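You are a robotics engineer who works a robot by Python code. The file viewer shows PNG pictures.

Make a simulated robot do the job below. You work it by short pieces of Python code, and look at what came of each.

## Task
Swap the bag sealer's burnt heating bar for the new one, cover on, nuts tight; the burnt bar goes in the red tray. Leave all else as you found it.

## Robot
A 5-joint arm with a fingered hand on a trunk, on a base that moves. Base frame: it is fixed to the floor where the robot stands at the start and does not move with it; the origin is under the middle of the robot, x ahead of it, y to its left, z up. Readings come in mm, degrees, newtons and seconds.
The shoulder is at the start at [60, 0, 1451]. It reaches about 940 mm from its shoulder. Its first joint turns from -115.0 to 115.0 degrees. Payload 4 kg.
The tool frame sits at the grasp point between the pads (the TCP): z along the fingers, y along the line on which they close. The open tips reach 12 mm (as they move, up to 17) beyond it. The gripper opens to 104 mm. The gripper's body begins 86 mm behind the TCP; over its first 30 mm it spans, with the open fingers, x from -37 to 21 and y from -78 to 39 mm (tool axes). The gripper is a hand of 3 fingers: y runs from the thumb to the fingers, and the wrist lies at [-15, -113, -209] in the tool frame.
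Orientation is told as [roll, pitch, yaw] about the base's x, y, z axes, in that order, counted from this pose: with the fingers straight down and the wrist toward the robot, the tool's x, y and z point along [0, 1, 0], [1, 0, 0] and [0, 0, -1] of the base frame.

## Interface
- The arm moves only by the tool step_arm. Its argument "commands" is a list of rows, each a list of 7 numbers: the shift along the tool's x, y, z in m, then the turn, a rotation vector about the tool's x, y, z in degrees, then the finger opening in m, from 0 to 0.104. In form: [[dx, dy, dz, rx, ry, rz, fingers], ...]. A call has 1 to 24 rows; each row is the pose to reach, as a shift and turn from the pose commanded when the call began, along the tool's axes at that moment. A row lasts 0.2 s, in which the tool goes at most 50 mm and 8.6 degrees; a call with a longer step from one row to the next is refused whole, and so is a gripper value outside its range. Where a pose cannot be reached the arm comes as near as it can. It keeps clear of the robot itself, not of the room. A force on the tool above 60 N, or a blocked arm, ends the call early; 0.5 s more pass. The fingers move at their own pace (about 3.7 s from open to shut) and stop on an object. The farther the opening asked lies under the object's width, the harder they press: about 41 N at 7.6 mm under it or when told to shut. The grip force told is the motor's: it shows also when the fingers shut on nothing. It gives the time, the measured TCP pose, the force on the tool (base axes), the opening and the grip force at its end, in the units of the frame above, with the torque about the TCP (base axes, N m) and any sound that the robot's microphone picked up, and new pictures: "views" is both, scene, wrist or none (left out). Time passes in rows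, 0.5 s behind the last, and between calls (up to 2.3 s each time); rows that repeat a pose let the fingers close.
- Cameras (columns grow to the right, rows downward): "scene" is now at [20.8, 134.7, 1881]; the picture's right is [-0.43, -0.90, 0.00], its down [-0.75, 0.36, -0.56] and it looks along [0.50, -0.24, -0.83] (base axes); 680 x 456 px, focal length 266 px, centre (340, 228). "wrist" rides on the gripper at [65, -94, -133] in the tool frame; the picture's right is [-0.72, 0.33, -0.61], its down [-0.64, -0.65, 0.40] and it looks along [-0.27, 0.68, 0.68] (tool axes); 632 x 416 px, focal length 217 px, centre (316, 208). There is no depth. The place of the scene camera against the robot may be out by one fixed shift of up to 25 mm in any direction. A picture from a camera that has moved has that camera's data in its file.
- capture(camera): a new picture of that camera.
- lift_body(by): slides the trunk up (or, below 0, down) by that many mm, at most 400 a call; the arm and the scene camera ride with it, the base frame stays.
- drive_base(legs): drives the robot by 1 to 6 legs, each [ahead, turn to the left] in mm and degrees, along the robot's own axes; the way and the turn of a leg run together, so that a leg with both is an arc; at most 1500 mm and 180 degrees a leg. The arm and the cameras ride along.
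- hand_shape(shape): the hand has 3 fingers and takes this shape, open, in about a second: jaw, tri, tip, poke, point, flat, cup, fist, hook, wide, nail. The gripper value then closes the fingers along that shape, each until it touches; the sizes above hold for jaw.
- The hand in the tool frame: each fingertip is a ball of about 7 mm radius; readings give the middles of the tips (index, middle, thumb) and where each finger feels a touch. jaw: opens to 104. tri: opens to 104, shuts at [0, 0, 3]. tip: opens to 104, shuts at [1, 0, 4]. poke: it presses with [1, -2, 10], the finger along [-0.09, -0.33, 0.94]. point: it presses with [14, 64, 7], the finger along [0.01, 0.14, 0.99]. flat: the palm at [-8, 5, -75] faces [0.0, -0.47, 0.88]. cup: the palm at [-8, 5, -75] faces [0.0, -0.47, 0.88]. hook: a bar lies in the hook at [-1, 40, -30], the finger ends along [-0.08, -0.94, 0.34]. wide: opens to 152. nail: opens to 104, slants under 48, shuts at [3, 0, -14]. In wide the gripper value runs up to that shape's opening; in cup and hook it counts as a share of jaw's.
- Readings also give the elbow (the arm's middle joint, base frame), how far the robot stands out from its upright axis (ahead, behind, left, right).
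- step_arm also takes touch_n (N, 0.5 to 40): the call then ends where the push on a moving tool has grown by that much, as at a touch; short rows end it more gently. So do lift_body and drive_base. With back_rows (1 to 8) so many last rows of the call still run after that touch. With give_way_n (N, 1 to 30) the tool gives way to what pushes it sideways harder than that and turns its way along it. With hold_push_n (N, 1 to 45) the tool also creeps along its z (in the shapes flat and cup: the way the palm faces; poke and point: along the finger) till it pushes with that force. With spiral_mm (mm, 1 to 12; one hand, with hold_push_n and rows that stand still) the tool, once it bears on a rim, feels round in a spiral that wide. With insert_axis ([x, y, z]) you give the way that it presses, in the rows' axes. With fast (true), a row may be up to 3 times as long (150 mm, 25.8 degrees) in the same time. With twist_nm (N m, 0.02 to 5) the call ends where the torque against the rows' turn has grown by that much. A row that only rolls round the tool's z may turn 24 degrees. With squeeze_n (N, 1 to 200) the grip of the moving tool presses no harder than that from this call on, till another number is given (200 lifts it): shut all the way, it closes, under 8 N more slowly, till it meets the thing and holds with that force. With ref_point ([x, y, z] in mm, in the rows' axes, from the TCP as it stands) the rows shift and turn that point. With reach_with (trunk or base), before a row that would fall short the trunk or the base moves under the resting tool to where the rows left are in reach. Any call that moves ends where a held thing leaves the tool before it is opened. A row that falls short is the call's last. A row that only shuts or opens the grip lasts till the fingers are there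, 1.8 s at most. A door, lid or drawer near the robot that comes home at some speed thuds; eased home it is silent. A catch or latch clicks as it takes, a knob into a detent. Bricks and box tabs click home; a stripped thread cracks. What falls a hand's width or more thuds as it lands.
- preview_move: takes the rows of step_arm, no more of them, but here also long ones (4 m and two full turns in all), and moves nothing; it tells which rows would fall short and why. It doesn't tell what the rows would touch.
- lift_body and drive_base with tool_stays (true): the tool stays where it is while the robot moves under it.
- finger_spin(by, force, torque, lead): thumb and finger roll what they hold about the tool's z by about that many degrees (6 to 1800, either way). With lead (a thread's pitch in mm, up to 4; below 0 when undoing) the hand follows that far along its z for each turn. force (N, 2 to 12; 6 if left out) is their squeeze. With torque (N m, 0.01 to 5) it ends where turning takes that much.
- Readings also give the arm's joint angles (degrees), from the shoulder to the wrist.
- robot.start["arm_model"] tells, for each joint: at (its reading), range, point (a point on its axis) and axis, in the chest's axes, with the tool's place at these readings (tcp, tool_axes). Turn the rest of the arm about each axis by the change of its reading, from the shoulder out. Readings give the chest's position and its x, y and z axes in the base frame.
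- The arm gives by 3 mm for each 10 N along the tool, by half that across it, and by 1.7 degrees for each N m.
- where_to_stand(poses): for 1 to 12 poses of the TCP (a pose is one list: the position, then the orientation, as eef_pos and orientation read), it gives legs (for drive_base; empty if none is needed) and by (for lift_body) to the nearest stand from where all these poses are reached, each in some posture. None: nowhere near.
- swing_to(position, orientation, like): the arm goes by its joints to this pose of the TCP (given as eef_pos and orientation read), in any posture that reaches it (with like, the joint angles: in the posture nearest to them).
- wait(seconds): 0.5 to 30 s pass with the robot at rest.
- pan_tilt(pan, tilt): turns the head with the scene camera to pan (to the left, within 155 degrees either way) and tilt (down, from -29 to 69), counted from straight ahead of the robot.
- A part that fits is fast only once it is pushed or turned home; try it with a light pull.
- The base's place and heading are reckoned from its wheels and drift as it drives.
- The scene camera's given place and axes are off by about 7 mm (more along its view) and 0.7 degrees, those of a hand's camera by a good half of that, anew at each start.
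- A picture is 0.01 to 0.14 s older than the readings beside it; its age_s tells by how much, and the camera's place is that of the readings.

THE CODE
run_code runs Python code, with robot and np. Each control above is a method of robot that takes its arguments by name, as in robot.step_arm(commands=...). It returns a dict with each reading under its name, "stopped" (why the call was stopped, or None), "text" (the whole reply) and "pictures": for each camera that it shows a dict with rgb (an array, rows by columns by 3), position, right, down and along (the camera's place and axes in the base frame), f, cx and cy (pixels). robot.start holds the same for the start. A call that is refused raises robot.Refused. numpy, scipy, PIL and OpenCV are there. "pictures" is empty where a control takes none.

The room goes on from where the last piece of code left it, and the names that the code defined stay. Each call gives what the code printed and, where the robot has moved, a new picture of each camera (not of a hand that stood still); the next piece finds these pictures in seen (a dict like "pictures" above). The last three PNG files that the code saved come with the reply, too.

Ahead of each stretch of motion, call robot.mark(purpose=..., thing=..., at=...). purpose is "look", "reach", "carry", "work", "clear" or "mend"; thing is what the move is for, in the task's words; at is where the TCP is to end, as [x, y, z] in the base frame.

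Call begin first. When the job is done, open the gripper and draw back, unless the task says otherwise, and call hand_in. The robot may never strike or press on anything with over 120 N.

Request:
begin()

```text
The code runs in /workdir/runs/start0.
time: 0.0
eef_pos: [277.5, 168.8, 1018.7]
orientation: [0.2, -0.1, 34.5]
contact_force: [-0.3, -0.2, -0.1]
torque: [-0.01, -0.01, -0.01]
opening: 103.8
grasp_force: 0.0
shape: jaw
fingertips: [[5.9, 57.8, 2.6], [-11.2, 58.9, 4.1], [-0.2, -59.5, 2.2]]
joint angles: [-34.8, 68.0, 0.0, 146.0, 0.0, -71.0, 0.3]
elbow: [329.9, 187.0, 1540.7]
trunk travel left (down, up): [-964.0, 26.0]
robot x, y, heading: [0.0, -2.4, -0.1]
stands out: [413.0, 286.0, 326.0, 326.0]
chest position: [-0.0, 1.1, 1450.2]
chest axes: [[1.0, 0.0, 0.0], [0.0, 1.0, -0.0002], [0.0, 0.0002, 1.0]]
head pan, tilt: [-25.4, 56.1]
at 0 s; pictures: scene, wrist
```

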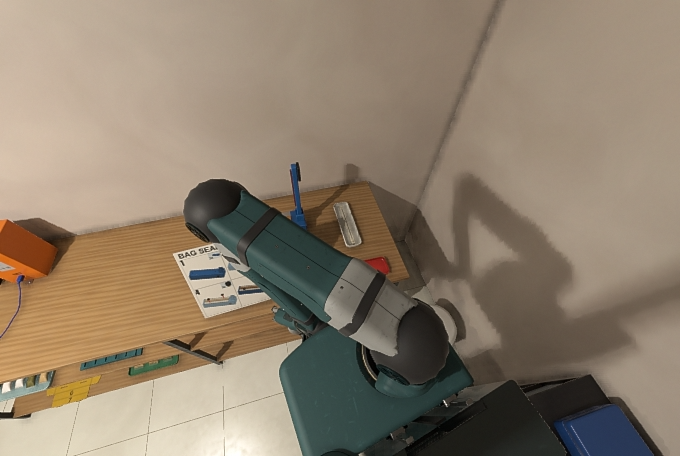

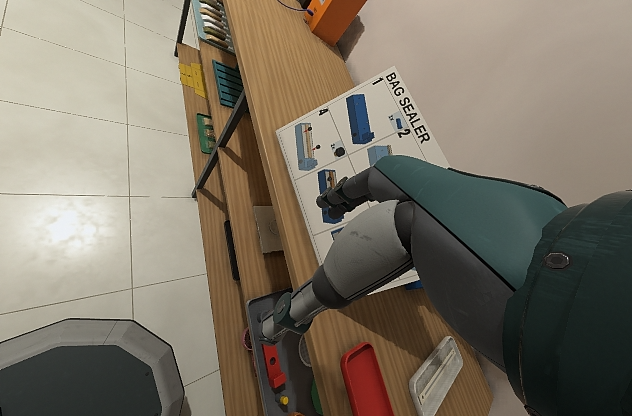

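```python
import json
from PIL import Image
s=robot.start
for k,v in s.items():
    if k not in('pictures','text'): print(k,v)
for c,p in s['pictures'].items():
    print(c,{k:v for k,v in p.items() if k!='rgb'})
def save(p,name,box=None,sc=3):
    im=Image.fromarray(np.asarray(p['rgb']).astype('uint8'))
    if box: im=im.crop(box)
    im=im.resize((int(im.width*sc),int(im.height*sc)),Image.LANCZOS); im.save(name)
save(s['pictures']['scene'],'a.png',(150,140,450,370),4)
save(s['pictures']['wrist'],'b.png',(250,40,480,416),3)
```

```text
stopped None
time 0.0
eef_pos [277.5, 168.8, 1018.7]
orientation [0.2, -0.1, 34.5]
contact_force [-0.3, -0.2, -0.1]
torque [-0.01, -0.01, -0.01]
opening 103.8
grasp_force 0.0
shape jaw
fingertips [[5.9, 57.8, 2.6], [-11.2, 58.9, 4.1], [-0.2, -59.5, 2.2]]
joint angles [-34.8, 68.0, 0.0, 146.0, 0.0, -71.0, 0.3]
elbow [329.9, 187.0, 1540.7]
trunk travel left (down, up) [-964.0, 26.0]
robot x, y, heading [0.0, -2.4, -0.1]
stands out [413.0, 286.0, 326.0, 326.0]
chest position [-0.0, 1.1, 1450.2]
chest axes [[1.0, 0.0, 0.0], [0.0, 1.0, -0.0002], [0.0, 0.0002, 1.0]]
head pan, tilt [-25.4, 56.1]
arm_model {'at': [-34.77, 68.0, 0.0, 146.04, 0.0, -71.04, 0.33], 'range': [[-112.0, 112.0], [-18.0, 155.0], [0.0, 0.0], [2.0, 147.0], [0.0, 0.0], [-115.0, 115.0], [-172.0, 172.0]], 'point': [[60.0, -0.2, -99.9], [60.0, -0.2, 0.1], [137.5, 53.6, 38.2], [329.9, 187.2, 92.6], [303.2, 168.6, -22.4], [192.3, 91.7, -222.2], [226.9, 115.7, -278.1]], 'axis': [[0.0, 0.0002, -1.0], [-0.5703, 0.8214, 0.0001], [0.0, 0.0, 0.0], [-0.5703, 0.8214, 0.0001], [0.0, 0.0, 0.0], [-0.5703, 0.8214, 0.0001], [0.4944, 0.3433, -0.7986]], 'slides': [False, False, False, False, False, False, False], 'tcp': [276.9, 169.0, -431.4], 'tool_axes': [[-0.5665, 0.824, 0.0036], [0.824, 0.5665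, 0.0001], [-0.0019, 0.003, -1.0]]}
scene {'position': array([  20.8,  134.7, 1881. ]), 'right': array([-4.297e-01, -9.030e-01,  2.000e-04]), 'down': array([-0.7494,  0.3565, -0.5579]), 'along': array([ 0.5038, -0.2398, -0.8299]), 'f': 265.9, 'cx': 340.0, 'cy': 228.0, 'age_s': 0.023}
wrist {'position': array([ 162.5,  167.2, 1151.9]), 'right': array([ 0.6771, -0.4092,  0.6117]), 'down': array([-0.1744, -0.8967, -0.4068]), 'along': array([ 0.715 ,  0.1688, -0.6785]), 'f': 217.2, 'cx': 316.0, 'cy': 208.0, 'age_s': 0.021}
at 0 s; pictures: a.png, b.png
```

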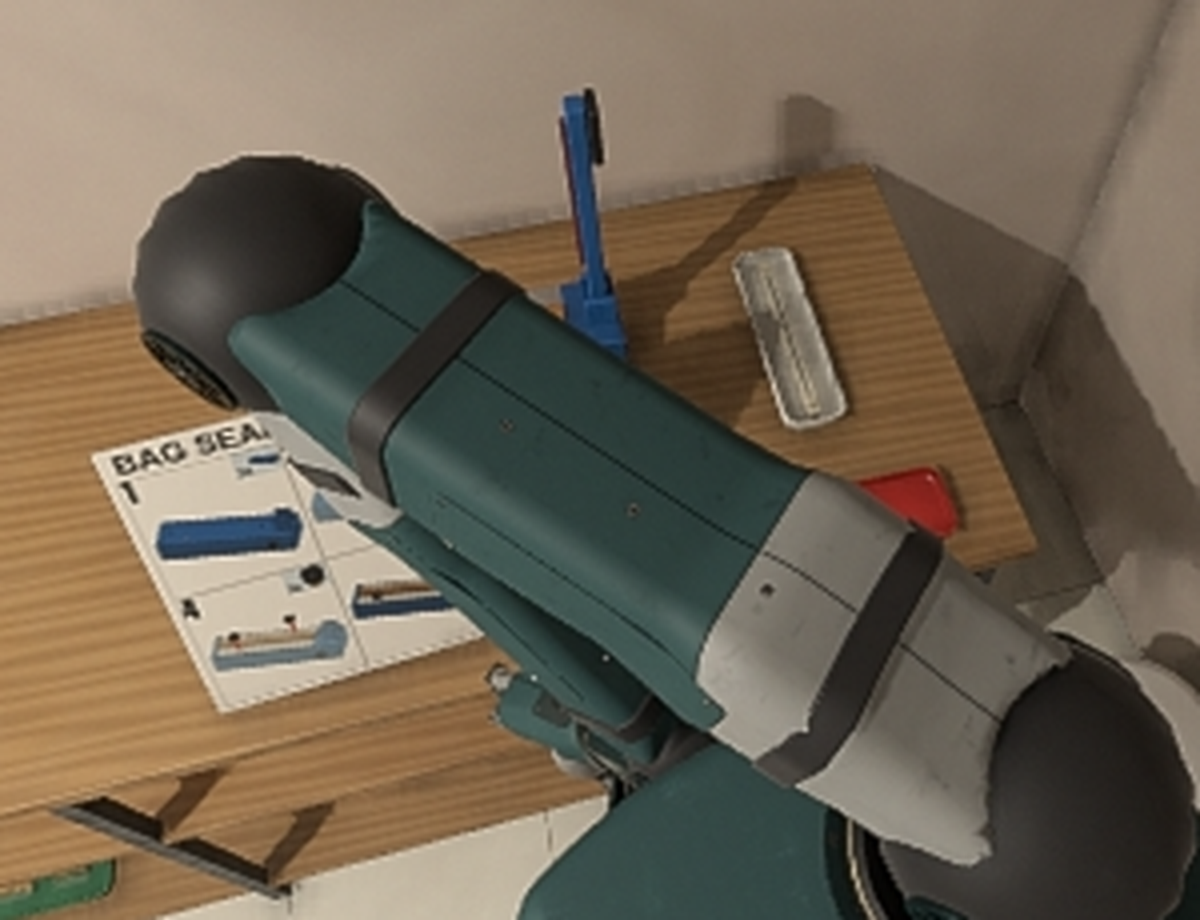

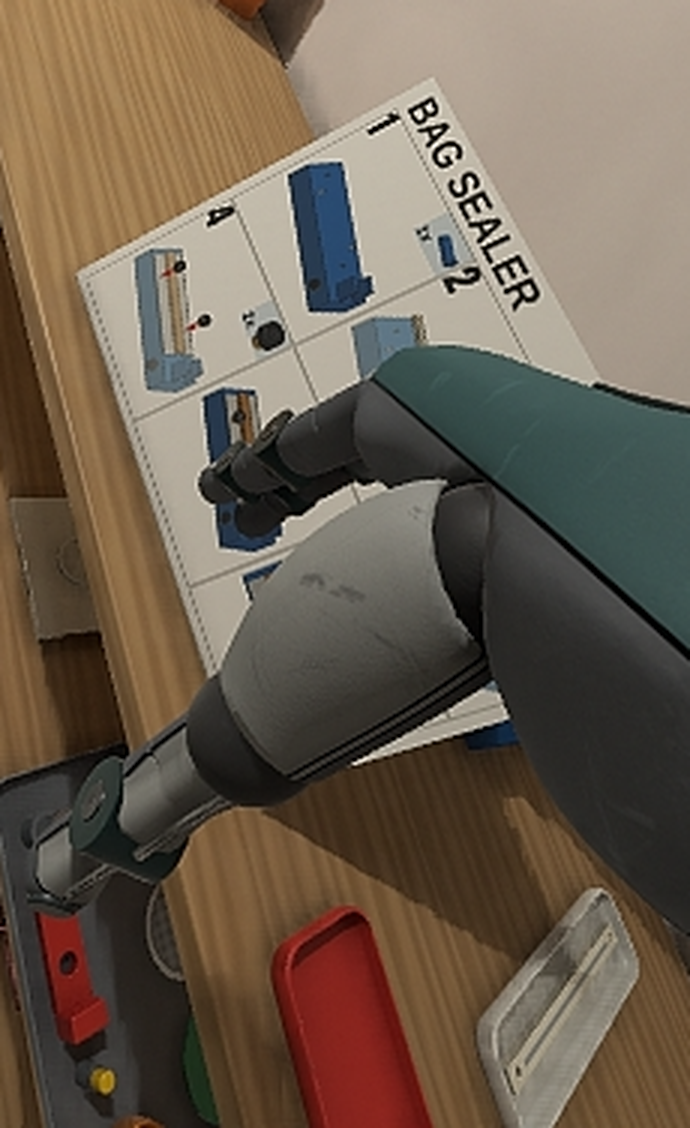

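```python
from scipy.spatial.transform import Rotation as Rot
def ray(p,u,v):
    d=np.array(p['along'])+np.array(p['right'])*(u-p['cx'])/p['f']+np.array(p['down'])*(v-p['cy'])/p['f']
    return np.array(p['position'],float),d/np.linalg.norm(d)
def tri(obs):
    A=np.zeros((3,3));b=np.zeros(3);R=[]
    for p,u,v in obs:
        o,d=ray(p,u,v);M=np.eye(3)-np.outer(d,d);A+=M;b+=M@o;R.append((o,M))
    x=np.linalg.solve(A,b)
    return x.round(1),[round(float(np.linalg.norm(M@(x-o))),1) for o,M in R]
def onz(p,u,v,z):
    o,d=ray(p,u,v);return (o+d*(z-o[2])/d[2]).round(1)
def proj(p,X):
    d=np.array(X,float)-p['position'];z=d@p['along']
    return np.array([p['cx']+p['f']*(d@p['right'])/z,p['cy']+p['f']*(d@p['down'])/z]).T
S0=s['pictures']['scene'];W0=s['pictures']['wrist']
print(tri([(S0,173.2,253.5),(W0,394.5,66)]))
print(tri([(S0,205.5,318),(W0,275.8,131)]))
print(tri([(S0,150+812/4,140+412/4),(W0,250+515/3,40+1088/3)]))
print(tri([(S0,150+765/4,140+268/4),(W0,250+612/3,40+932/3)]))
help(robot)
```

```text
(array([ 676.4,  464.9, 1059.5]), [6.2, 6.2])
(array([531.2, 494.8, 780. ]), [7.0, 7.0])
(array([ 553.3, -191.1,  829.2]), [6.4, 6.4])
(array([ 774.8, -233.9,  822.2]), [2.5, 2.5])
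Help on Robot in module __main__ object:

class Robot(builtins.object)
 |  Methods defined here:
 |
 |  __getattr__(self, name)
 |
 |  __init__(self)
 |      Initialize self.  See help(type(self)) for accurate signature.
 |
 |  ----------------------------------------------------------------------
 |  Data descriptors defined here:
 |
 |  __dict__
 |      dictionary for instance variables
 |
 |  __weakref__
 |      list of weak references to the object
 |
 |  ----------------------------------------------------------------------
 |  Data and other attributes defined here:
 |
 |  Refused = <class '__main__.Refused'>
at 0 s; pictures: none, as the robot has not moved
```

```python
for z in (780,800,820):
    print(z,'front edge',onz(S0,150,344,z),onz(S0,409,277,z),'back',onz(S0,368,181,z),onz(S0,150,222,z))
    print(' wrist front edge',onz(W0,223,0,z),onz(W0,291,280,z),onz(W0,323,414,z))
    print(' sheet BL, BR',onz(W0,275.8,131,z),onz(W0,368,295,z),'blue',onz(W0,413,288,z))
    print(' hinge',onz(S0,300,222,z+60),'red',onz(S0,385,258,z),onz(W0,367,343,z))
print(tri([(S0,150+130/4,140+492/4),(W0,250+383/3,40+123/3)]))
print(tri([(S0,150+191/4,140+610/4),(W0,250+220/3,40+215/3)]))
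print(tri([(S0,150+313/4,140+574/4),(W0,250+268/3,40+335/3)]))
```

```text
780 front edge [517.1 710.1 780. ] [ 320.9 -347.4  780. ] back [ 910.6 -464.4  780. ] [1135.7  669.9  780. ]
 wrist front edge [562.2 979.2 780. ] [406.3 133.  780. ] [365.9 -80.2 780. ]
 sheet BL, BR [536.7 490.2 780. ] [594.5  12.9 780. ] blue [801.  -63.4 780. ]
 hinge [766.3  -8.  840. ] red [ 448.1 -299.9  780. ] [524.  -61.6 780. ]
800 front edge [508.1 699.6 800. ] [ 315.4 -338.7  800. ] back [ 894.5 -453.5  800. ] [1115.4  660.2  800. ]
 wrist front edge [540.8 935.5 800. ] [393.2 134.8 800. ] [355.  -66.9 800. ]
 sheet BL, BR [516.6 472.9 800. ] [571.2  21.2 800. ] blue [766.7 -51.  800. ]
 hinge [752.   -5.2 860. ] red [ 440.4 -292.   800. ] [504.5 -49.3 800. ]
820 front edge [499.1 689.2 820. ] [ 310.  -329.9  820. ] back [ 878.3 -442.6  820. ] [1095.2  650.5  820. ]
 wrist front edge [519.3 891.9 820. ] [380.  136.6 820. ] [344.1 -53.6 820. ]
 sheet BL, BR [496.5 455.5 820. ] [548.   29.5 820. ] blue [732.3 -38.6 820. ]
 hinge [737.7  -2.5 880. ] red [ 432.6 -284.1  820. ] [485.1 -37.  820. ]
(array([ 652.1,  454.6, 1021.2]), [6.5, 6.5])
(array([585.8, 463.4, 901. ]), [7.7, 7.7])
(array([569.9, 349.7, 901.9]), [7.1, 7.1])
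at 0 s; pictures: none, as the robot has not moved
```

```python
AM=s['arm_model']
R0=np.array([[0,1,0],[1,0,0],[0,0,-1.]]).T
def Rof(o): return Rot.from_euler('xyz',o,degrees=True).as_matrix()@R0
def eul(R): return Rot.from_matrix(R@R0.T).as_euler('xyz',degrees=True)
print(Rof(s['orientation']).T.round(3))
def fk(q):
    # chest frame
    p=np.array(AM['tcp'],float);R=np.array(AM['tool_axes']).T
    U,_,Vt=np.linalg.svd(R);R=U@Vt
    for i in reversed(range(7)):
        a=np.array(AM['axis'][i],float)
        if not a.any(): continue
        Q=Rot.from_rotvec(a/np.linalg.norm(a)*np.radians(q[i]-AM['at'][i])).as_matrix()
        c=np.array(AM['point'][i]);p=c+Q@(p-c);R=Q@R
    return p,R
last=s
def show(r,extra=()):
    global last
    last=r
    print({k:r.get(k) for k in ('stopped','time','eef_pos','orientation','contact_force','torque','opening','grasp_force','joint angles','robot x, y, heading','chest position')+tuple(extra)})
    return r
def cur(): return np.array(last['eef_pos'],float),Rof(last['orientation'])
def rows_of(poses,start=None):
    p0,Ra=start or cur();out=[]
    for p,R,g in poses:
        out.append([*(Ra.T@(np.array(p)-p0)/1000),*Rot.from_matrix(Ra.T@R).as_rotvec(degrees=True),g/1000])
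    return [[float(x) for x in r] for r in out]
def axis_xy():
    c=np.array(last['chest position']);A=np.array(last['chest axes']);return (c+60*A[0])[:2]
def down_at(p):
    d=np.array(p[:2])-axis_xy();return Rof([0,0,np.degrees(np.arctan2(d[1],d[0])-np.arcsin(15/np.linalg.norm(d)))])
print(eul(down_at(s['eef_pos'])))
p0,_=cur();c=axis_xy();d=p0[:2]-c;r0=np.linalg.norm(d);a0=np.arctan2(d[1],d[0])
P=[]
for t in np.linspace(0,1,11)[1:]:
    u=t*t*(3-2*t);a=a0+(np.radians(-17)-a0)*u;r=r0+30*u
    p=np.array([c[0]+r*np.cos(a),c[1]+r*np.sin(a),p0[2]+10*u]);P.append((p,down_at(p),104))
rows=rows_of(P)
print(robot.preview_move(commands=rows)['text'])
```

```text
[[-0.566  0.824  0.003]
 [ 0.824  0.566  0.002]
 [-0.001  0.004 -1.   ]]
[ 0.          0.         34.50263363]
every row is in reach
fingertips at the last pose, as now bent (base frame): [[407.0, -102.0, 1026.0], [403.0, -118.0, 1026.0], [295.0, -68.0, 1028.0]]
at 0 s; pictures: scene, wrist
```

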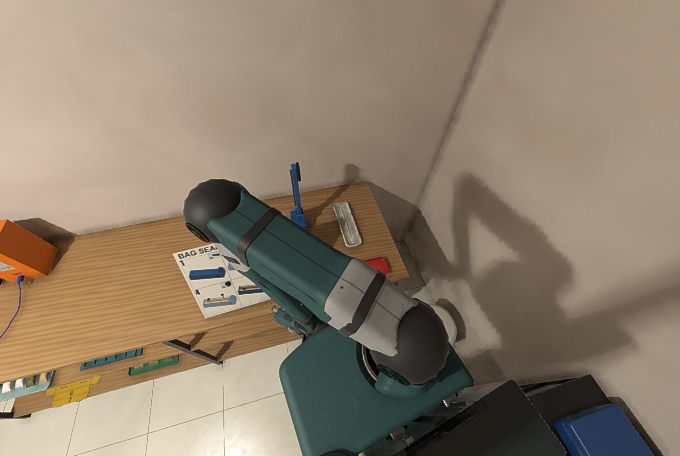

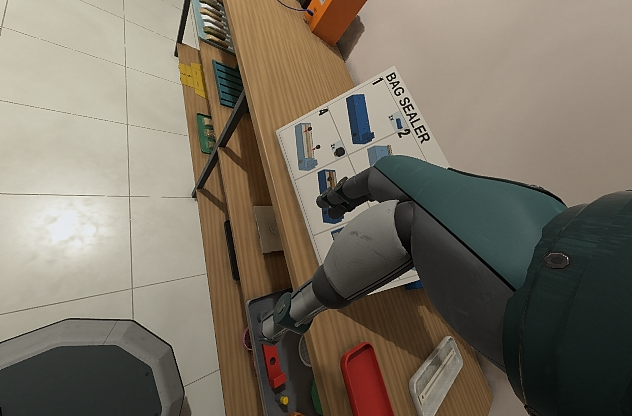

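```python
robot.mark(purpose='look',thing='bag sealer and its instruction sheet',at=[float(x) for x in P[-1][0]])
r=show(robot.step_arm(commands=rows,views='both'))
S1=r['pictures']['scene'];W1=r['pictures']['wrist']
save(S1,'a.png',(160,150,340,330),6)
save(W1,'b.png',(230,0,520,220),4)
```

```text
{'stopped': None, 'time': 2.5, 'eef_pos': [351.9, -87.9, 1028.5], 'orientation': [0.1, 0.2, -19.6], 'contact_force': [-0.5, -0.1, -0.8], 'torque': [-0.01, 0.02, 0.0], 'opening': 103.7, 'grasp_force': 0.0, 'joint angles': [19.5, 63.2, 0.0, 144.0, 0.0, -64.0, 0.1], 'robot x, y, heading': [0.0, -2.4, -0.1], 'chest position': [0.1, 0.9, 1450.2]}
at 2 s; pictures: scene, wrist, a.png, b.png
```

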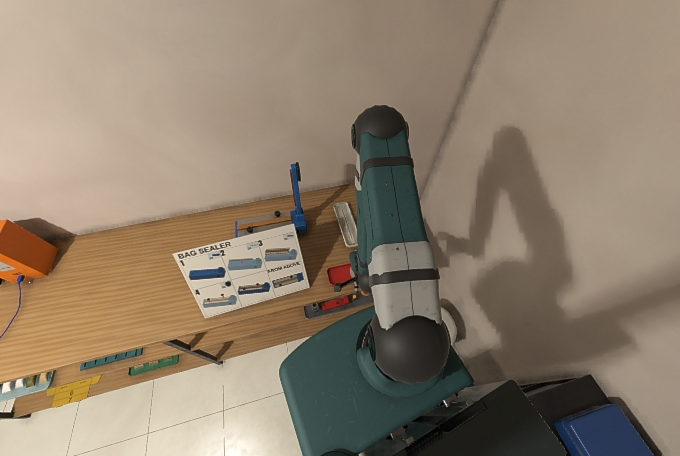

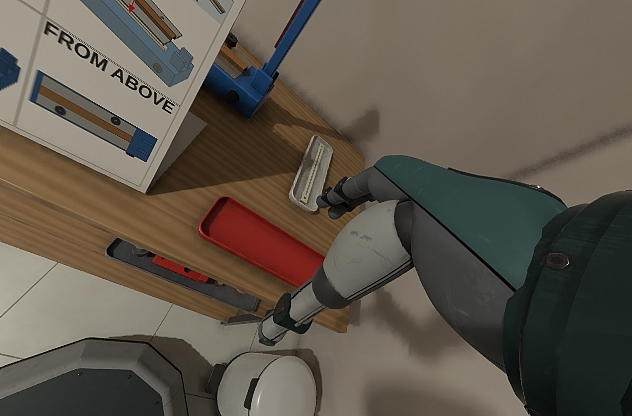

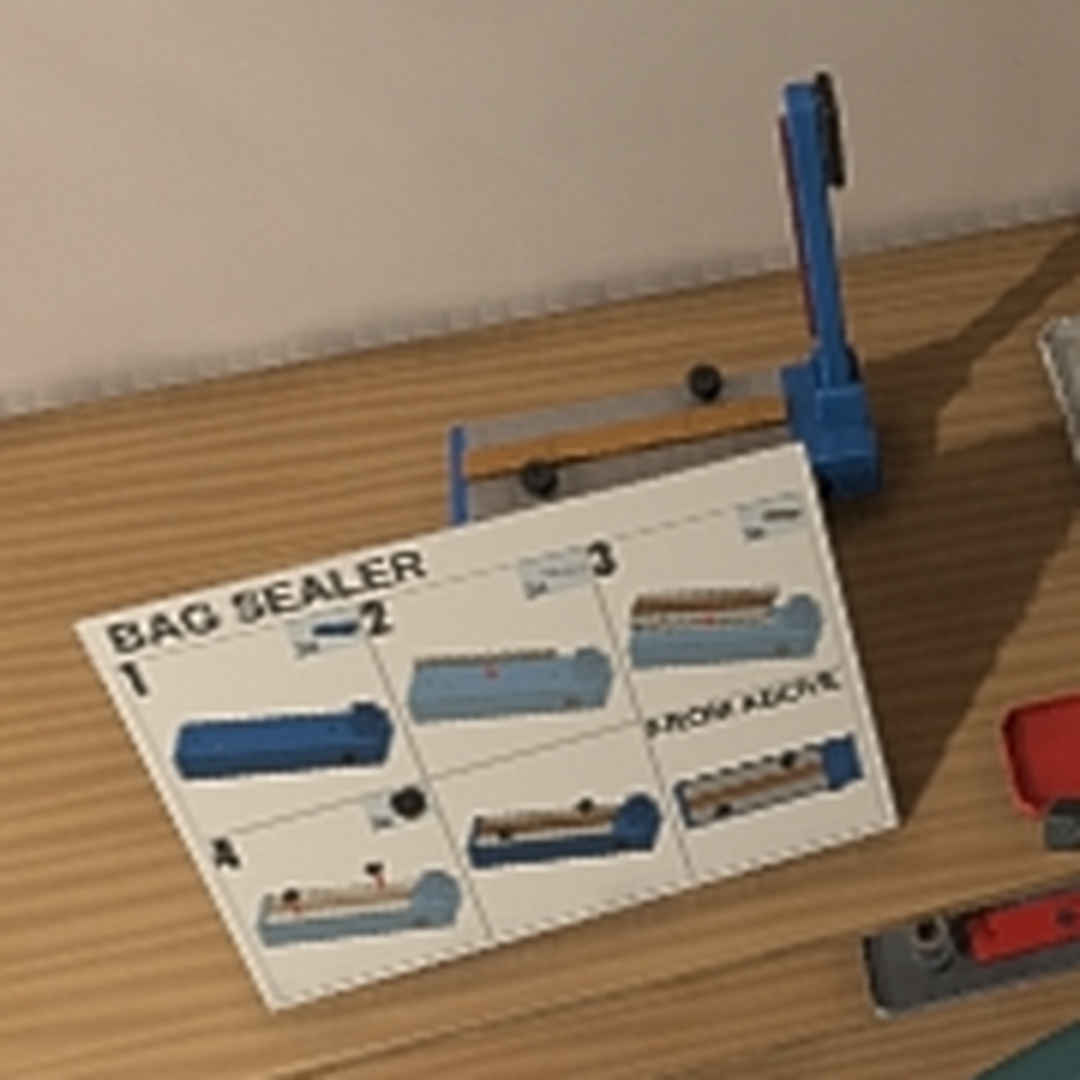

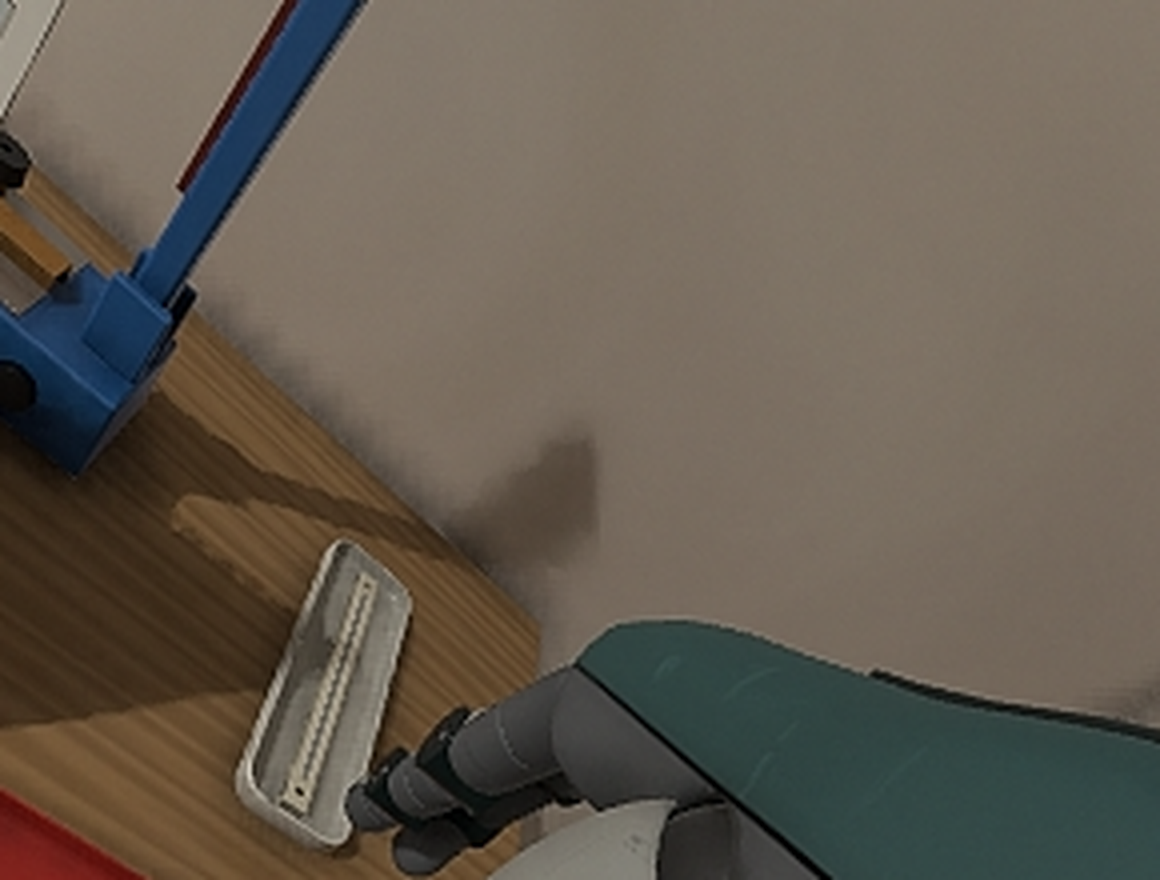

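```python
from PIL import ImageDraw
def grid(p,name,box,sc=6,step=10,pts=(),gamma=1.0):
    a=np.asarray(p['rgb']).astype(float)/255
    im=Image.fromarray((255*a**gamma).astype('uint8')).crop(box);im=im.resize((int(im.width*sc),int(im.height*sc)),Image.BICUBIC)
    d=ImageDraw.Draw(im)
    for x in range((box[0]//step+1)*step,box[2],step):
        X=(x-box[0])*sc;d.line([(X,0),(X,8)],fill='yellow');d.text((X+2,8),str(x),fill='yellow')
    for y in range((box[1]//step+1)*step,box[3],step):
        Y=(y-box[1])*sc;d.line([(0,Y),(8,Y)],fill='yellow');d.text((10,Y-4),str(y),fill='yellow')
    for X in pts:
        u,v=proj(p,X);u=(u-box[0])*sc;v=(v-box[1])*sc;d.line([(u-4,v),(u+4,v)],fill='lime');d.line([(u,v-4),(u,v+4)],fill='lime')
    im.save(name)
sS=lambda x,y:(160+x/6,150+y/6)
print('sheet BR',tri([(S1,*sS(899,824)),(W1,145,193)]))
print('sealer front right bottom',tri([(S1,*sS(876,492)),(W1,249,118.5),(W0,422,288)]))
print('far nut',tri([(S1,*sS(705,380)),(W1,231,39)]))
print('new bar near hole',tri([(W1,230+300/4,793/4),(W0,250+519/3,40+1071/3)]))
print('new bar far end',tri([(W1,230+368/4,578/4),(W0,250+612/3,40+932/3),(S0,150+765/4,140+268/4)]))
for z in (1020,1040,1060): print('sheet top',onz(S1,*sS(75,623),z),onz(S1,*sS(802,442),z))
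grid(W1,'a.png',(0,0,260,200),5,20,gamma=.7)
grid(W0,'b.png',(270,60,450,260),6,20,gamma=.8)
grid(W0,'c.png',(330,270,480,416),7,10,gamma=.8)
```

```text
sheet BR (array([475.5,  65.2, 766.4]), [4.6, 4.6])
sealer front right bottom (array([677.8, -20.5, 863.9]), [12.6, 15.7, 9.2])
far nut (array([835.9,  70.5, 875.4]), [4.8, 4.8])
new bar near hole (array([ 576.8, -205.7,  816.1]), [2.2, 2.2])
new bar far end (array([ 773.7, -232.7,  825. ]), [2.7, 3.8, 1.9])
sheet top [ 704.2  488.7 1020. ] [ 640.6   41.9 1020. ]
sheet top [ 688.3  480.4 1040. ] [ 626.2   44.1 1040. ]
sheet top [ 672.4  472.2 1060. ] [ 611.8   46.2 1060. ]
at 2 s; pictures: a.png, b.png, c.png
```

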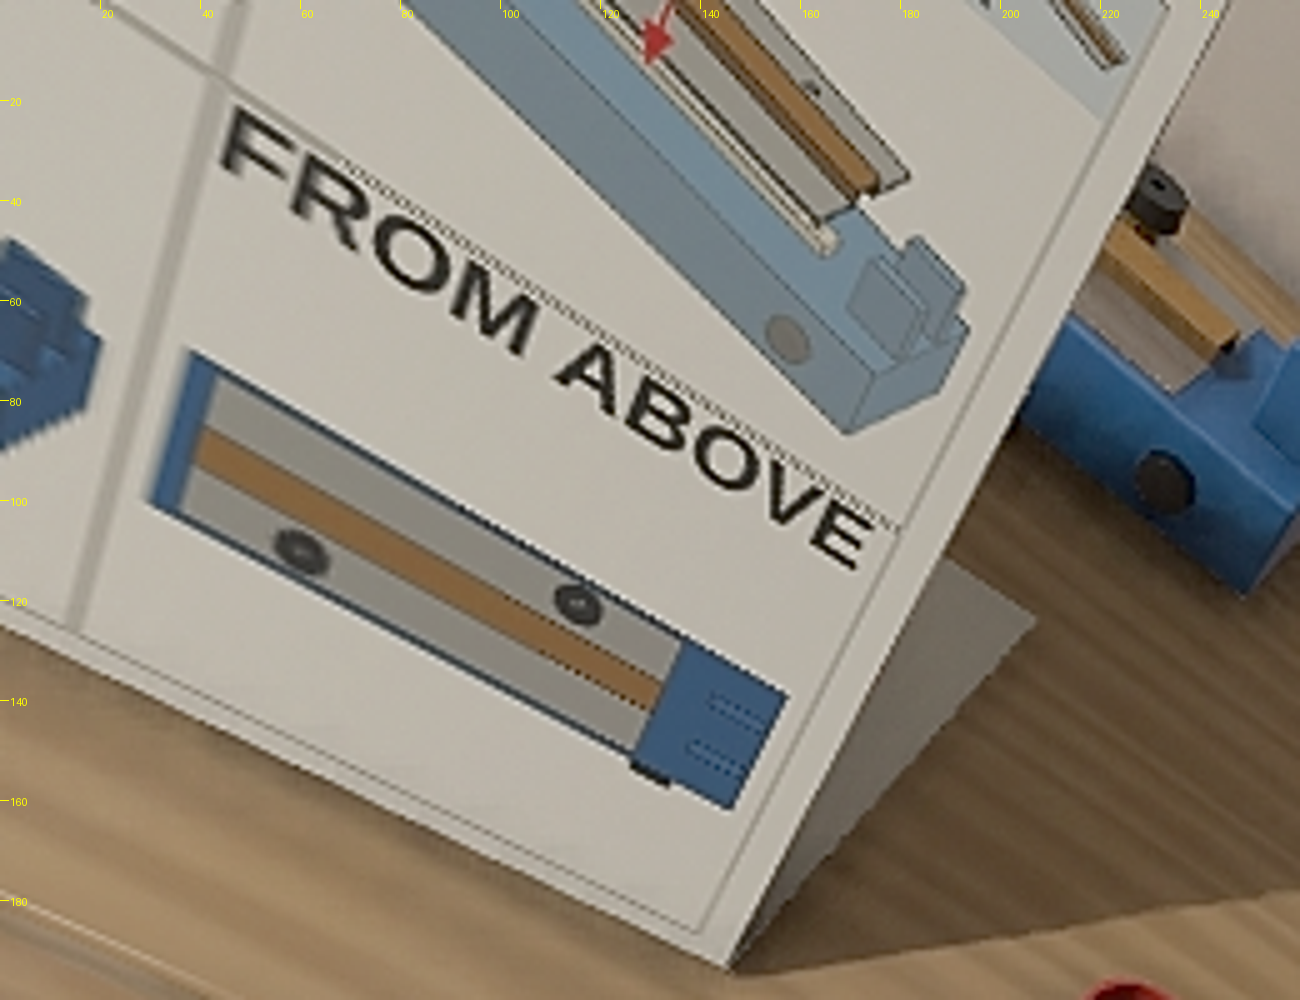

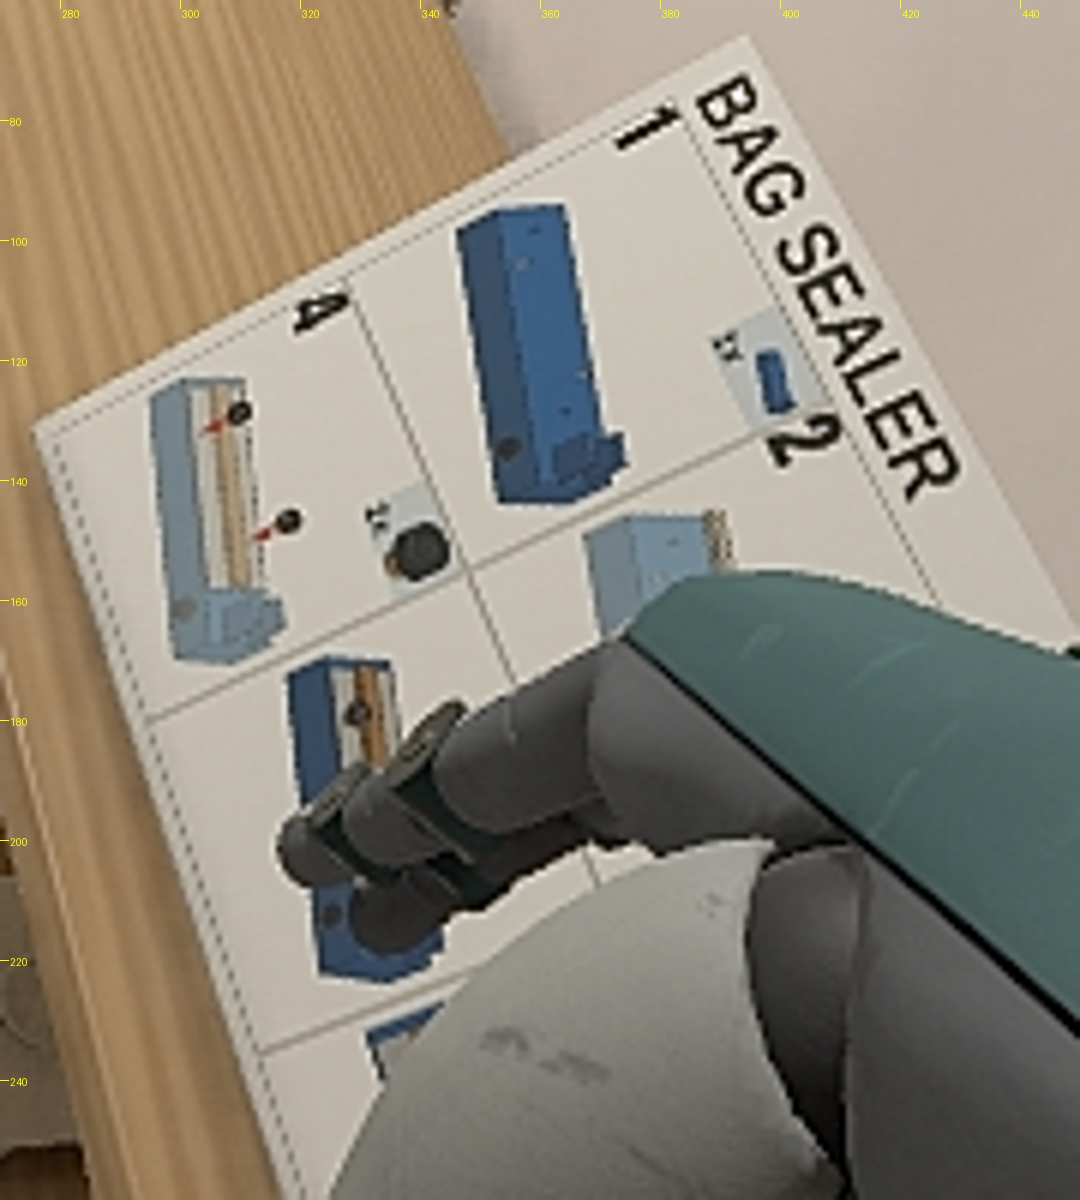

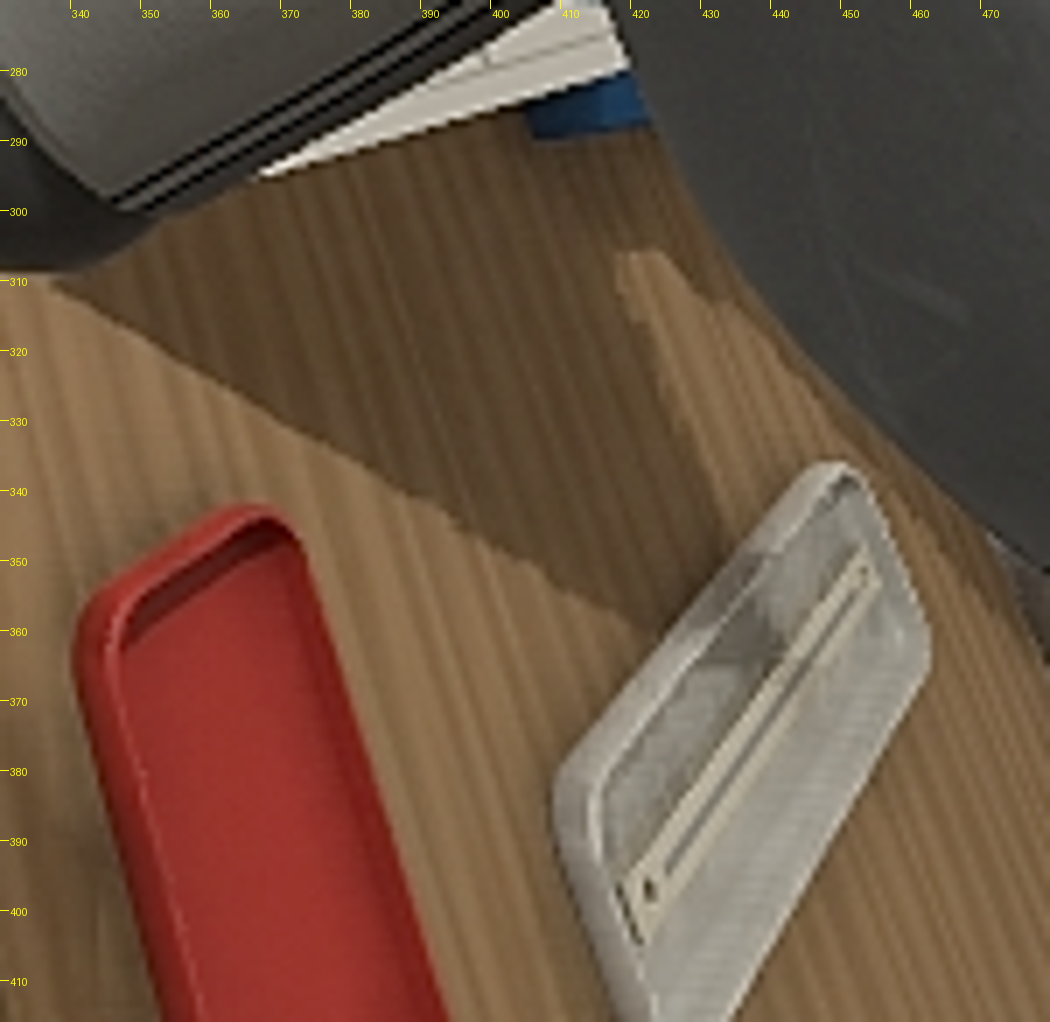

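```python
grid(S1,'a.png',(165,195,325,325),8,10,gamma=.9)
grid(W1,'b.png',(180,110,380,350),5,10,gamma=.7)
grid(S0,'c.png',(320,170,430,290),9,10,gamma=.8)
print(last['stands out'],last['elbow'])
```

```text
[440.0, 286.0, 326.0, 326.0] [359.1, -109.0, 1570.7]
at 2 s; pictures: a.png, b.png, c.png
```

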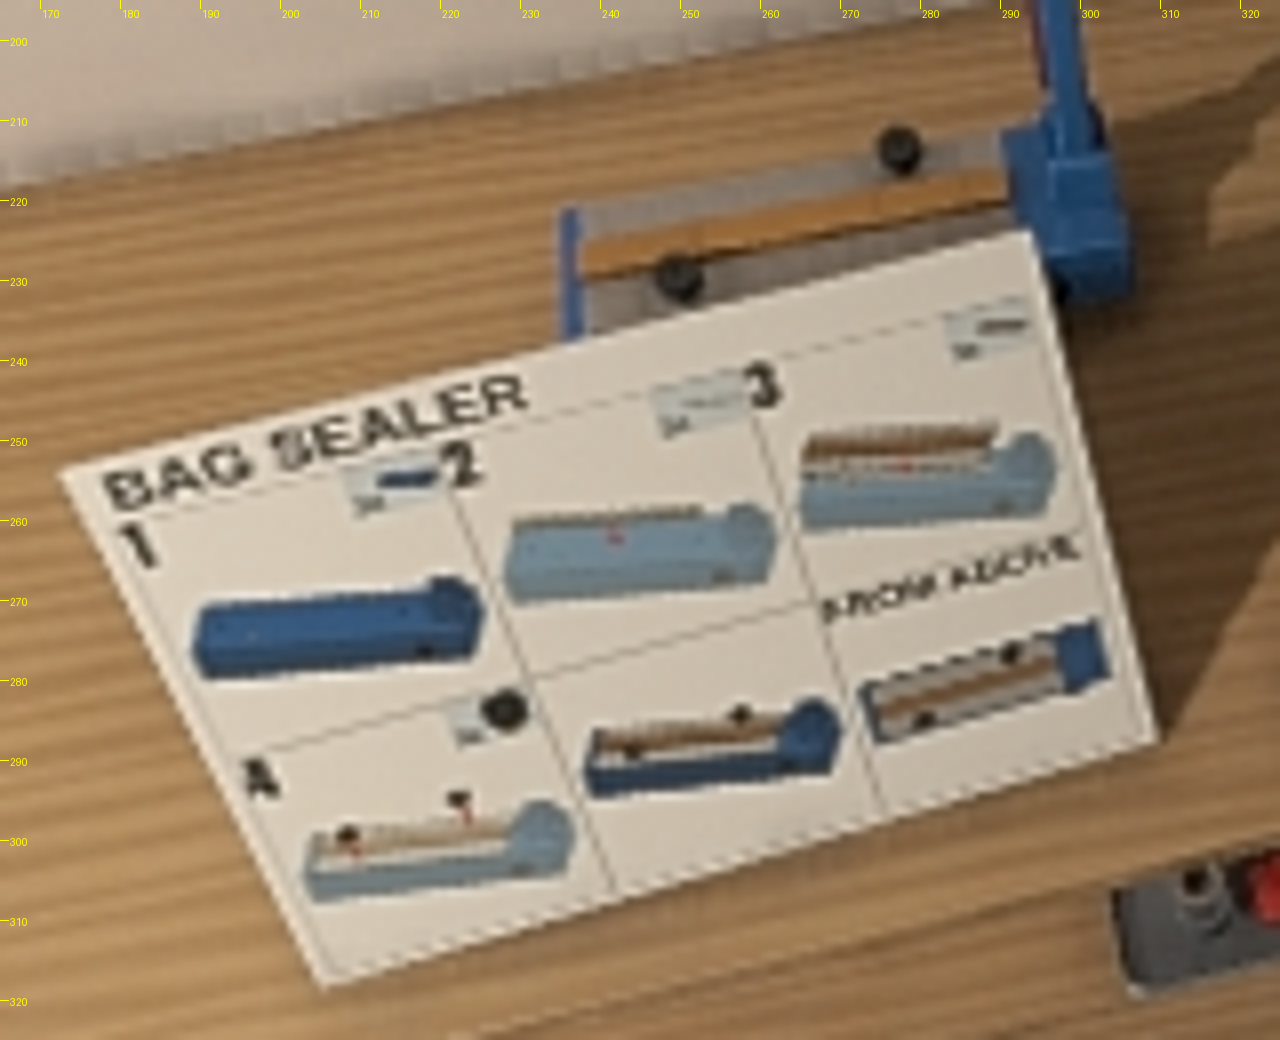

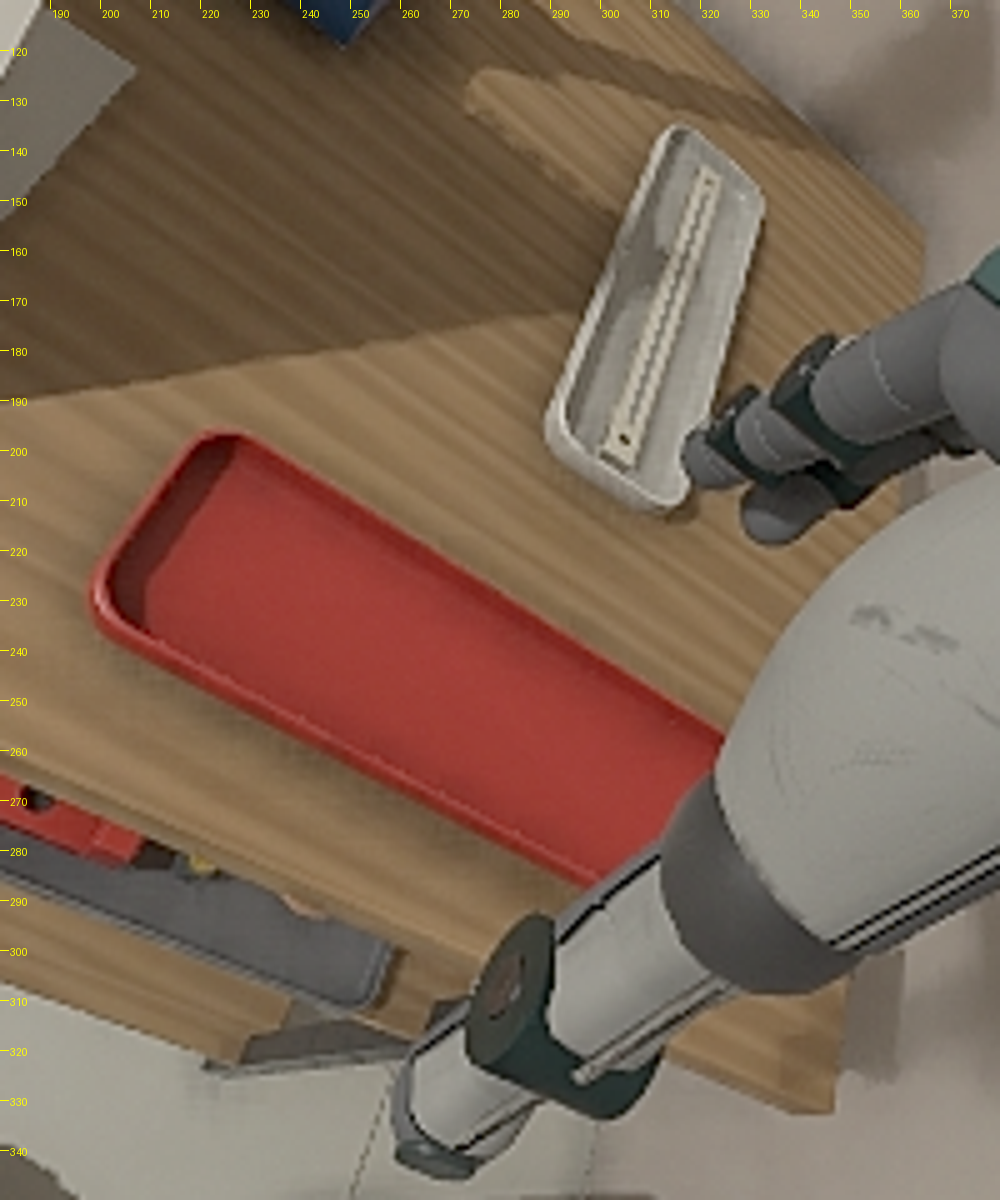

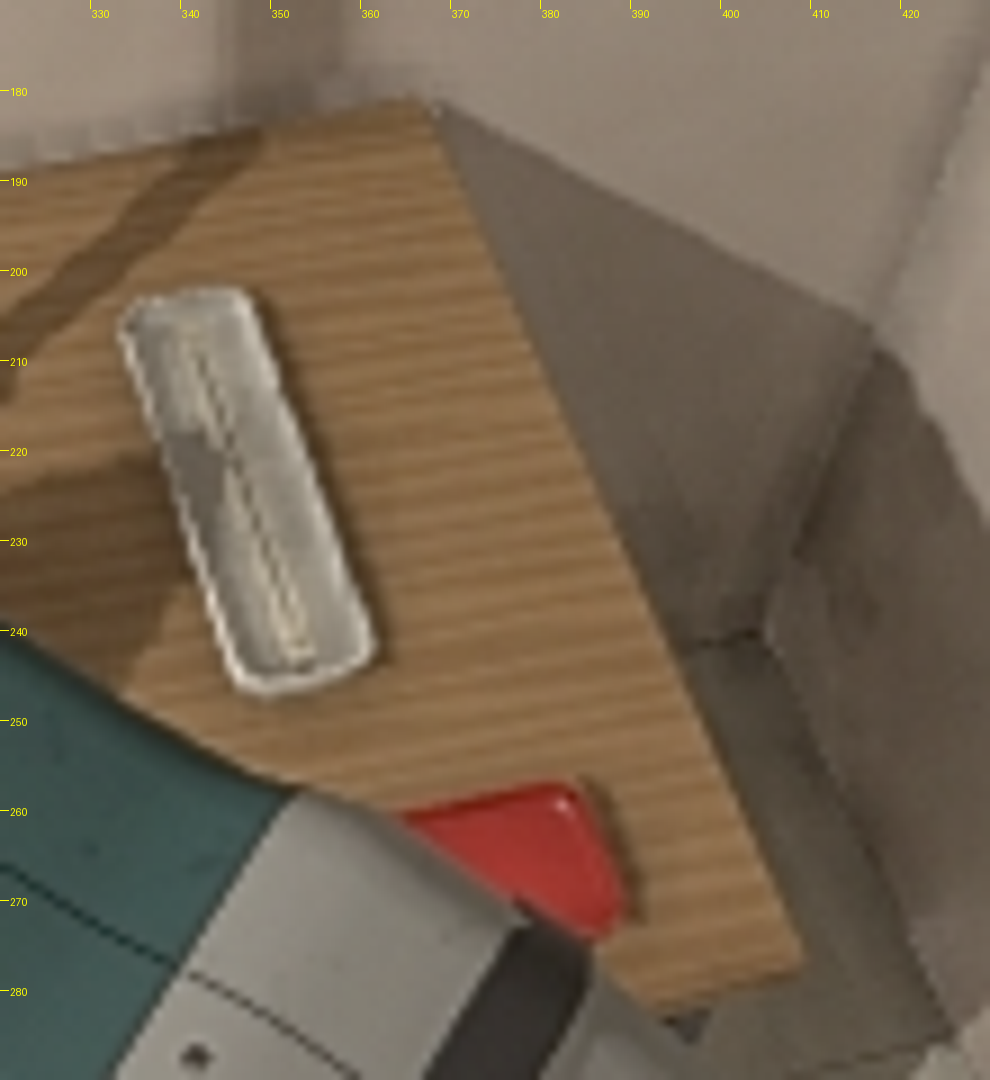

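```python
from scipy.optimize import least_squares
def corr(p,e):
    M=np.array([p['right'],p['down'],p['along']],float).T
    U,_,Vt=np.linalg.svd(M);M=U@Vt
    M2=M@Rot.from_rotvec(np.radians(e[3:6])).as_matrix()
    q=dict(p);q['position']=np.array(p['position'])+M@e[:3];q['right'],q['down'],q['along']=M2.T
    return q
PIC={'S0':S0,'S1':S1,'W0':W0,'W1':W1}
OBS={
'sealFRb':[('W0',406,290),('W1',248.8,119.2),('S1',306.5,231.5)],
'holeN':[('W0',422.7,397),('W1',305,197.8),('S0',352.6,240.8)],
'holeF':[('W0',453.3,351.4),('W1',321.9,146.2),('S0',341,207.3)],
'shBR':[('W1',145.5,193.6),('S1',310,287.5)],
'shBL':[('W0',275,131.5),('S1',205.5,318.9)],
'shTL':[('W0',394.3,65.7),('S1',172.2,253.6)],
'tabFR':[('W1',365,156.5),('S0',367.6,180.4)],
'tabNR':[('W1',346.5,332.3),('S0',409.6,277.4)],
'nutF':[('W1',231.7,37.3),('S1',277.4,213.2)],
'pnut':[('W0',340.2,151.7),('S1',228.2,283.6)],
'px1':[('W0',347.8,155),('S1',230.8,279.8)],
'px2':[('W1',42.5,14.6),('S1',266.8,270.3)],
'pn1':[('W1',60.2,110),('S1',280.6,284.8)],
'pn2':[('W1',115.6,120.8),('S1',291.4,276.7)],
'shad':[('W0',417.5,306),('W1',273,130),('S1',316.2,225.5)],
'redh':[('W1',187.4,270),('W0',272.7,360.7),('S1',337.8,302.8)],
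}
ONTAB=['sealFRb','shBR','shBL','tabFR','tabNR','shad']
def ba(OBS,ONTAB,verbose=True):
    names=list(OBS);X0=[tri([(PIC[k],u,v) for k,u,v in OBS[n]])[0] for n in names]
    def f(x):
        es,ew,zt=x[:6],x[6:12],x[12];X=x[13:].reshape(-1,3)
        C={k:corr(p,es if k[0]=='S' else ew) for k,p in PIC.items() if any(k==o[0] for n in names for o in OBS[n])}
        r=[*(es[:3]/14),*(es[3:]/.5),*(ew[:3]/3),*(ew[3:]/.3)]
        for n,P_ in zip(names,X):
            for k,u,v in OBS[n]: r+=list((proj(C[k],P_)-[u,v])/.5)
            if n in ONTAB: r.append((P_[2]-zt)/1.5)
        return np.array(r)
    o=least_squares(f,np.r_[np.zeros(12),800,np.ravel(X0)],loss='soft_l1')
    x=o.x;print('es',x[:6].round(2),'ew',x[6:12].round(2),'zt',x[12].round(1),'cost',o.cost)
    X=dict(zip(names,x[13:].reshape(-1,3)))
    if verbose:
        for n in names: print(n,X[n].round(1),[(k,(proj(corr(PIC[k],x[:6] if k[0]=='S' else x[6:12]),X[n])-[u,v]).round(1).tolist()) for k,u,v in OBS[n]])
    return x[:6],x[6:12],x[12],X
es,ew,zt,X=ba(OBS,ONTAB)
```

```text
es [ 4.8  -3.79 16.32  0.35  0.17 -0.43] ew [ 3.33 -0.64  2.56  0.03  0.04 -0.07] zt 799.5 cost 12.545226181661114
sealFRb [735.7 -38.7 800. ] [('W0', [-0.1, -0.6]), ('W1', [0.1, 0.2]), ('S1', [0.4, -0.2])]
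holeN [ 586.6 -212.1  811.6] [('W0', [0.2, -0.5]), ('W1', [0.1, 0.3]), ('S0', [0.5, 0.3])]
holeF [ 790.7 -246.3  813.9] [('W0', [0.1, -0.0]), ('W1', [-0.1, 0.1]), ('S0', [0.0, -0.1])]
shBR [465.6  54.1 799.7] [('W1', [0.1, 0.1]), ('S1', [-0.5, -0.0])]
shBL [518.5 472.1 799.5] [('W0', [-0.1, -0.1]), ('S1', [0.1, -0.2])]
shTL [ 671.   453.2 1062.9] [('W0', [0.0, 0.0]), ('S1', [-0.0, 0.1])]
tabFR [ 913.4 -461.2  799.3] [('W1', [0.4, 0.1]), ('S0', [-1.1, 0.1])]
tabNR [ 327.5 -355.3  799.3] [('W1', [0.0, 0.2]), ('S0', [-0.2, -0.5])]
nutF [832.3  61.7 884.5] [('W1', [-0.0, -0.0]), ('S1', [0.0, -0.0])]
pnut [564.6 336.1 912.5] [('W0', [0.0, 0.0]), ('S1', [-0.1, 0.1])]
px1 [570.7 321.5 921.9] [('W0', [-0.0, -0.0]), ('S1', [0.0, -0.0])]
px2 [548.7 186.7 925.8] [('W1', [0.0, -0.0]), ('S1', [-0.0, 0.1])]
pn1 [503.1 159.4 852.8] [('W1', [0.0, -0.0]), ('S1', [-0.0, 0.2])]
pn2 [507.8 109.  873.3] [('W1', [0.1, -0.0]), ('S1', [-0.0, 0.3])]
shad [750.3 -96.6 799.3] [('W0', [-0.0, 0.9]), ('W1', [-1.4, -0.5]), ('S1', [0.7, -0.5])]
redh [454.4 -72.3 470.9] [('W1', [-0.0, -0.3]), ('W0', [-0.1, 0.2]), ('S1', [0.0, 0.2])]
at 2 s; pictures: none, as the robot has not moved
```

```python
cS=lambda p:corr(p,es); cW=lambda p:corr(p,ew)
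s1=cS(S1);w1=cW(W1);w0=cW(W0);s0=cS(S0)
print('sheet TR',onz(s1,293.7,223.6,1063))
print('nutN',onz(s1,250,229.2,884))
for n,(u,v) in dict(BL=(234.7,221),FRtop=(305.8,225.6),covBL=(237.4,221),covBR=(290,211)).items(): print(n,onz(s1,u,v,858))
print('FRtop',tri([(s1,305.8,225.6),(w1,258.5,101.8)]))
print('ridge',onz(s1,237.3,227.3,872),onz(s1,290.8,217.7,872), tri([(s1,291,219.6),(w1,243.8,69.3)]))
print('lever', tri([(s1,298.8,213.5),(w1,269,73)]), 'red low',tri([(s1,295.2,205.5),(w1,275,47)]))
for z in (1050,1100,1130,1160): print('lever top',onz(s1,293,165,z))
print('sheet foot',onz(w1,207,124,802))
print('table front',onz(s1,150,344,800),onz(w0,223,0,800),onz(w0,291,280,800))
print('shelf front',onz(s1,120,389,450),onz(w1,180,306.5,450),onz(w0,196,200,450))
print('legs',onz(s1,222,362,0),onz(w0,194,196,0),onz(w1,221,323,0))
print('red tray',[onz(w1,u,v,815) for u,v in((223,193),(196,232))],[onz(s0,u,v,815) for u,v in((384,256),(391,273))])
print('white tray',[onz(s0,u,v,815) for u,v in((332,203.8),(347,201.3),(363,244),(346,248))])
for z in (200,250,300,350): print(z,'base',[onz(w0,u,v,z)[:2].tolist() for u,v in((68,319),(133,319),(170,345),(185,400))],[onz(w1,u,v,z)[:2].tolist() for u,v in((85,338),(150,343),(182,372))])
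grid(S1,'a.png',(260,140,440,400),4.5,10,gamma=.8)
```

```text
sheet TR [ 614.9   33.4 1063. ]
nutN [797.8 199.9 884. ]
BL [893.6 254.8 858. ]
FRtop [729.3 -36.7 858. ]
covBL [888.3 243.4 858. ]
covBR [841.2   1.3 858. ]
FRtop (array([727. , -36.3, 861.4]), [0.1, 0.1])
ridge [841.6 250.2 872. ] [790.9  12.7 872. ] (array([780.8,  15.3, 871.1]), [0.1, 0.1])
lever (array([776. , -27.5, 901.6]), [2.5, 2.5]) red low (array([789.6, -18.1, 946.6]), [0.9, 0.9])
lever top [ 926.8  -72.4 1050. ]
lever top [ 872.1  -60.4 1100. ]
lever top [ 839.3  -53.2 1130. ]
lever top [ 806.4  -46.  1160. ]
sheet foot [652.1  29.9 802. ]
table front [510.8 675.1 800. ] [545.2 936.3 800. ] [398.3 134.3 800. ]
shelf front [520.4 990.3 450. ] [365.5 -91.3 450. ] [410.9 466.7 450. ]
legs [564.3 683.4   0. ] [564.5 683.1   0. ] [ 373.3 -340.     0. ]
red tray [array([509.3, -42.1, 815. ]), array([427. , -26.6, 815. ])] [array([ 456.3, -301.4,  815. ]), array([ 371.9, -286.6,  815. ])]
white tray [array([ 829.6, -213.7,  815. ]), array([ 812.3, -290.6,  815. ]), array([ 551.3, -245.3,  815. ]), array([ 565.3, -164.9,  815. ])]
200 base [[79.2, 272.9], [205.3, 203.8], [273.8, 80.1], [271.2, -89.1]] [[278.9, 78.0], [278.8, -80.5], [207.5, -201.1]]
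250 base [[83.8, 267.3], [203.3, 201.8], [268.2, 84.7], [265.7, -75.6]] [[279.4, 74.1], [279.3, -76.2], [211.7, -190.5]]
300 base [[88.4, 261.8], [201.3, 199.9], [262.6, 89.2], [260.2, -62.2]] [[279.9, 70.2], [279.8, -71.9], [215.9, -179.9]]
350 base [[93.0, 256.2], [199.2, 198.0], [257.0, 93.8], [254.7, -48.8]] [[280.4, 66.3], [280.3, -67.6], [220.1, -169.3]]
at 2 s; pictures: a.png
```

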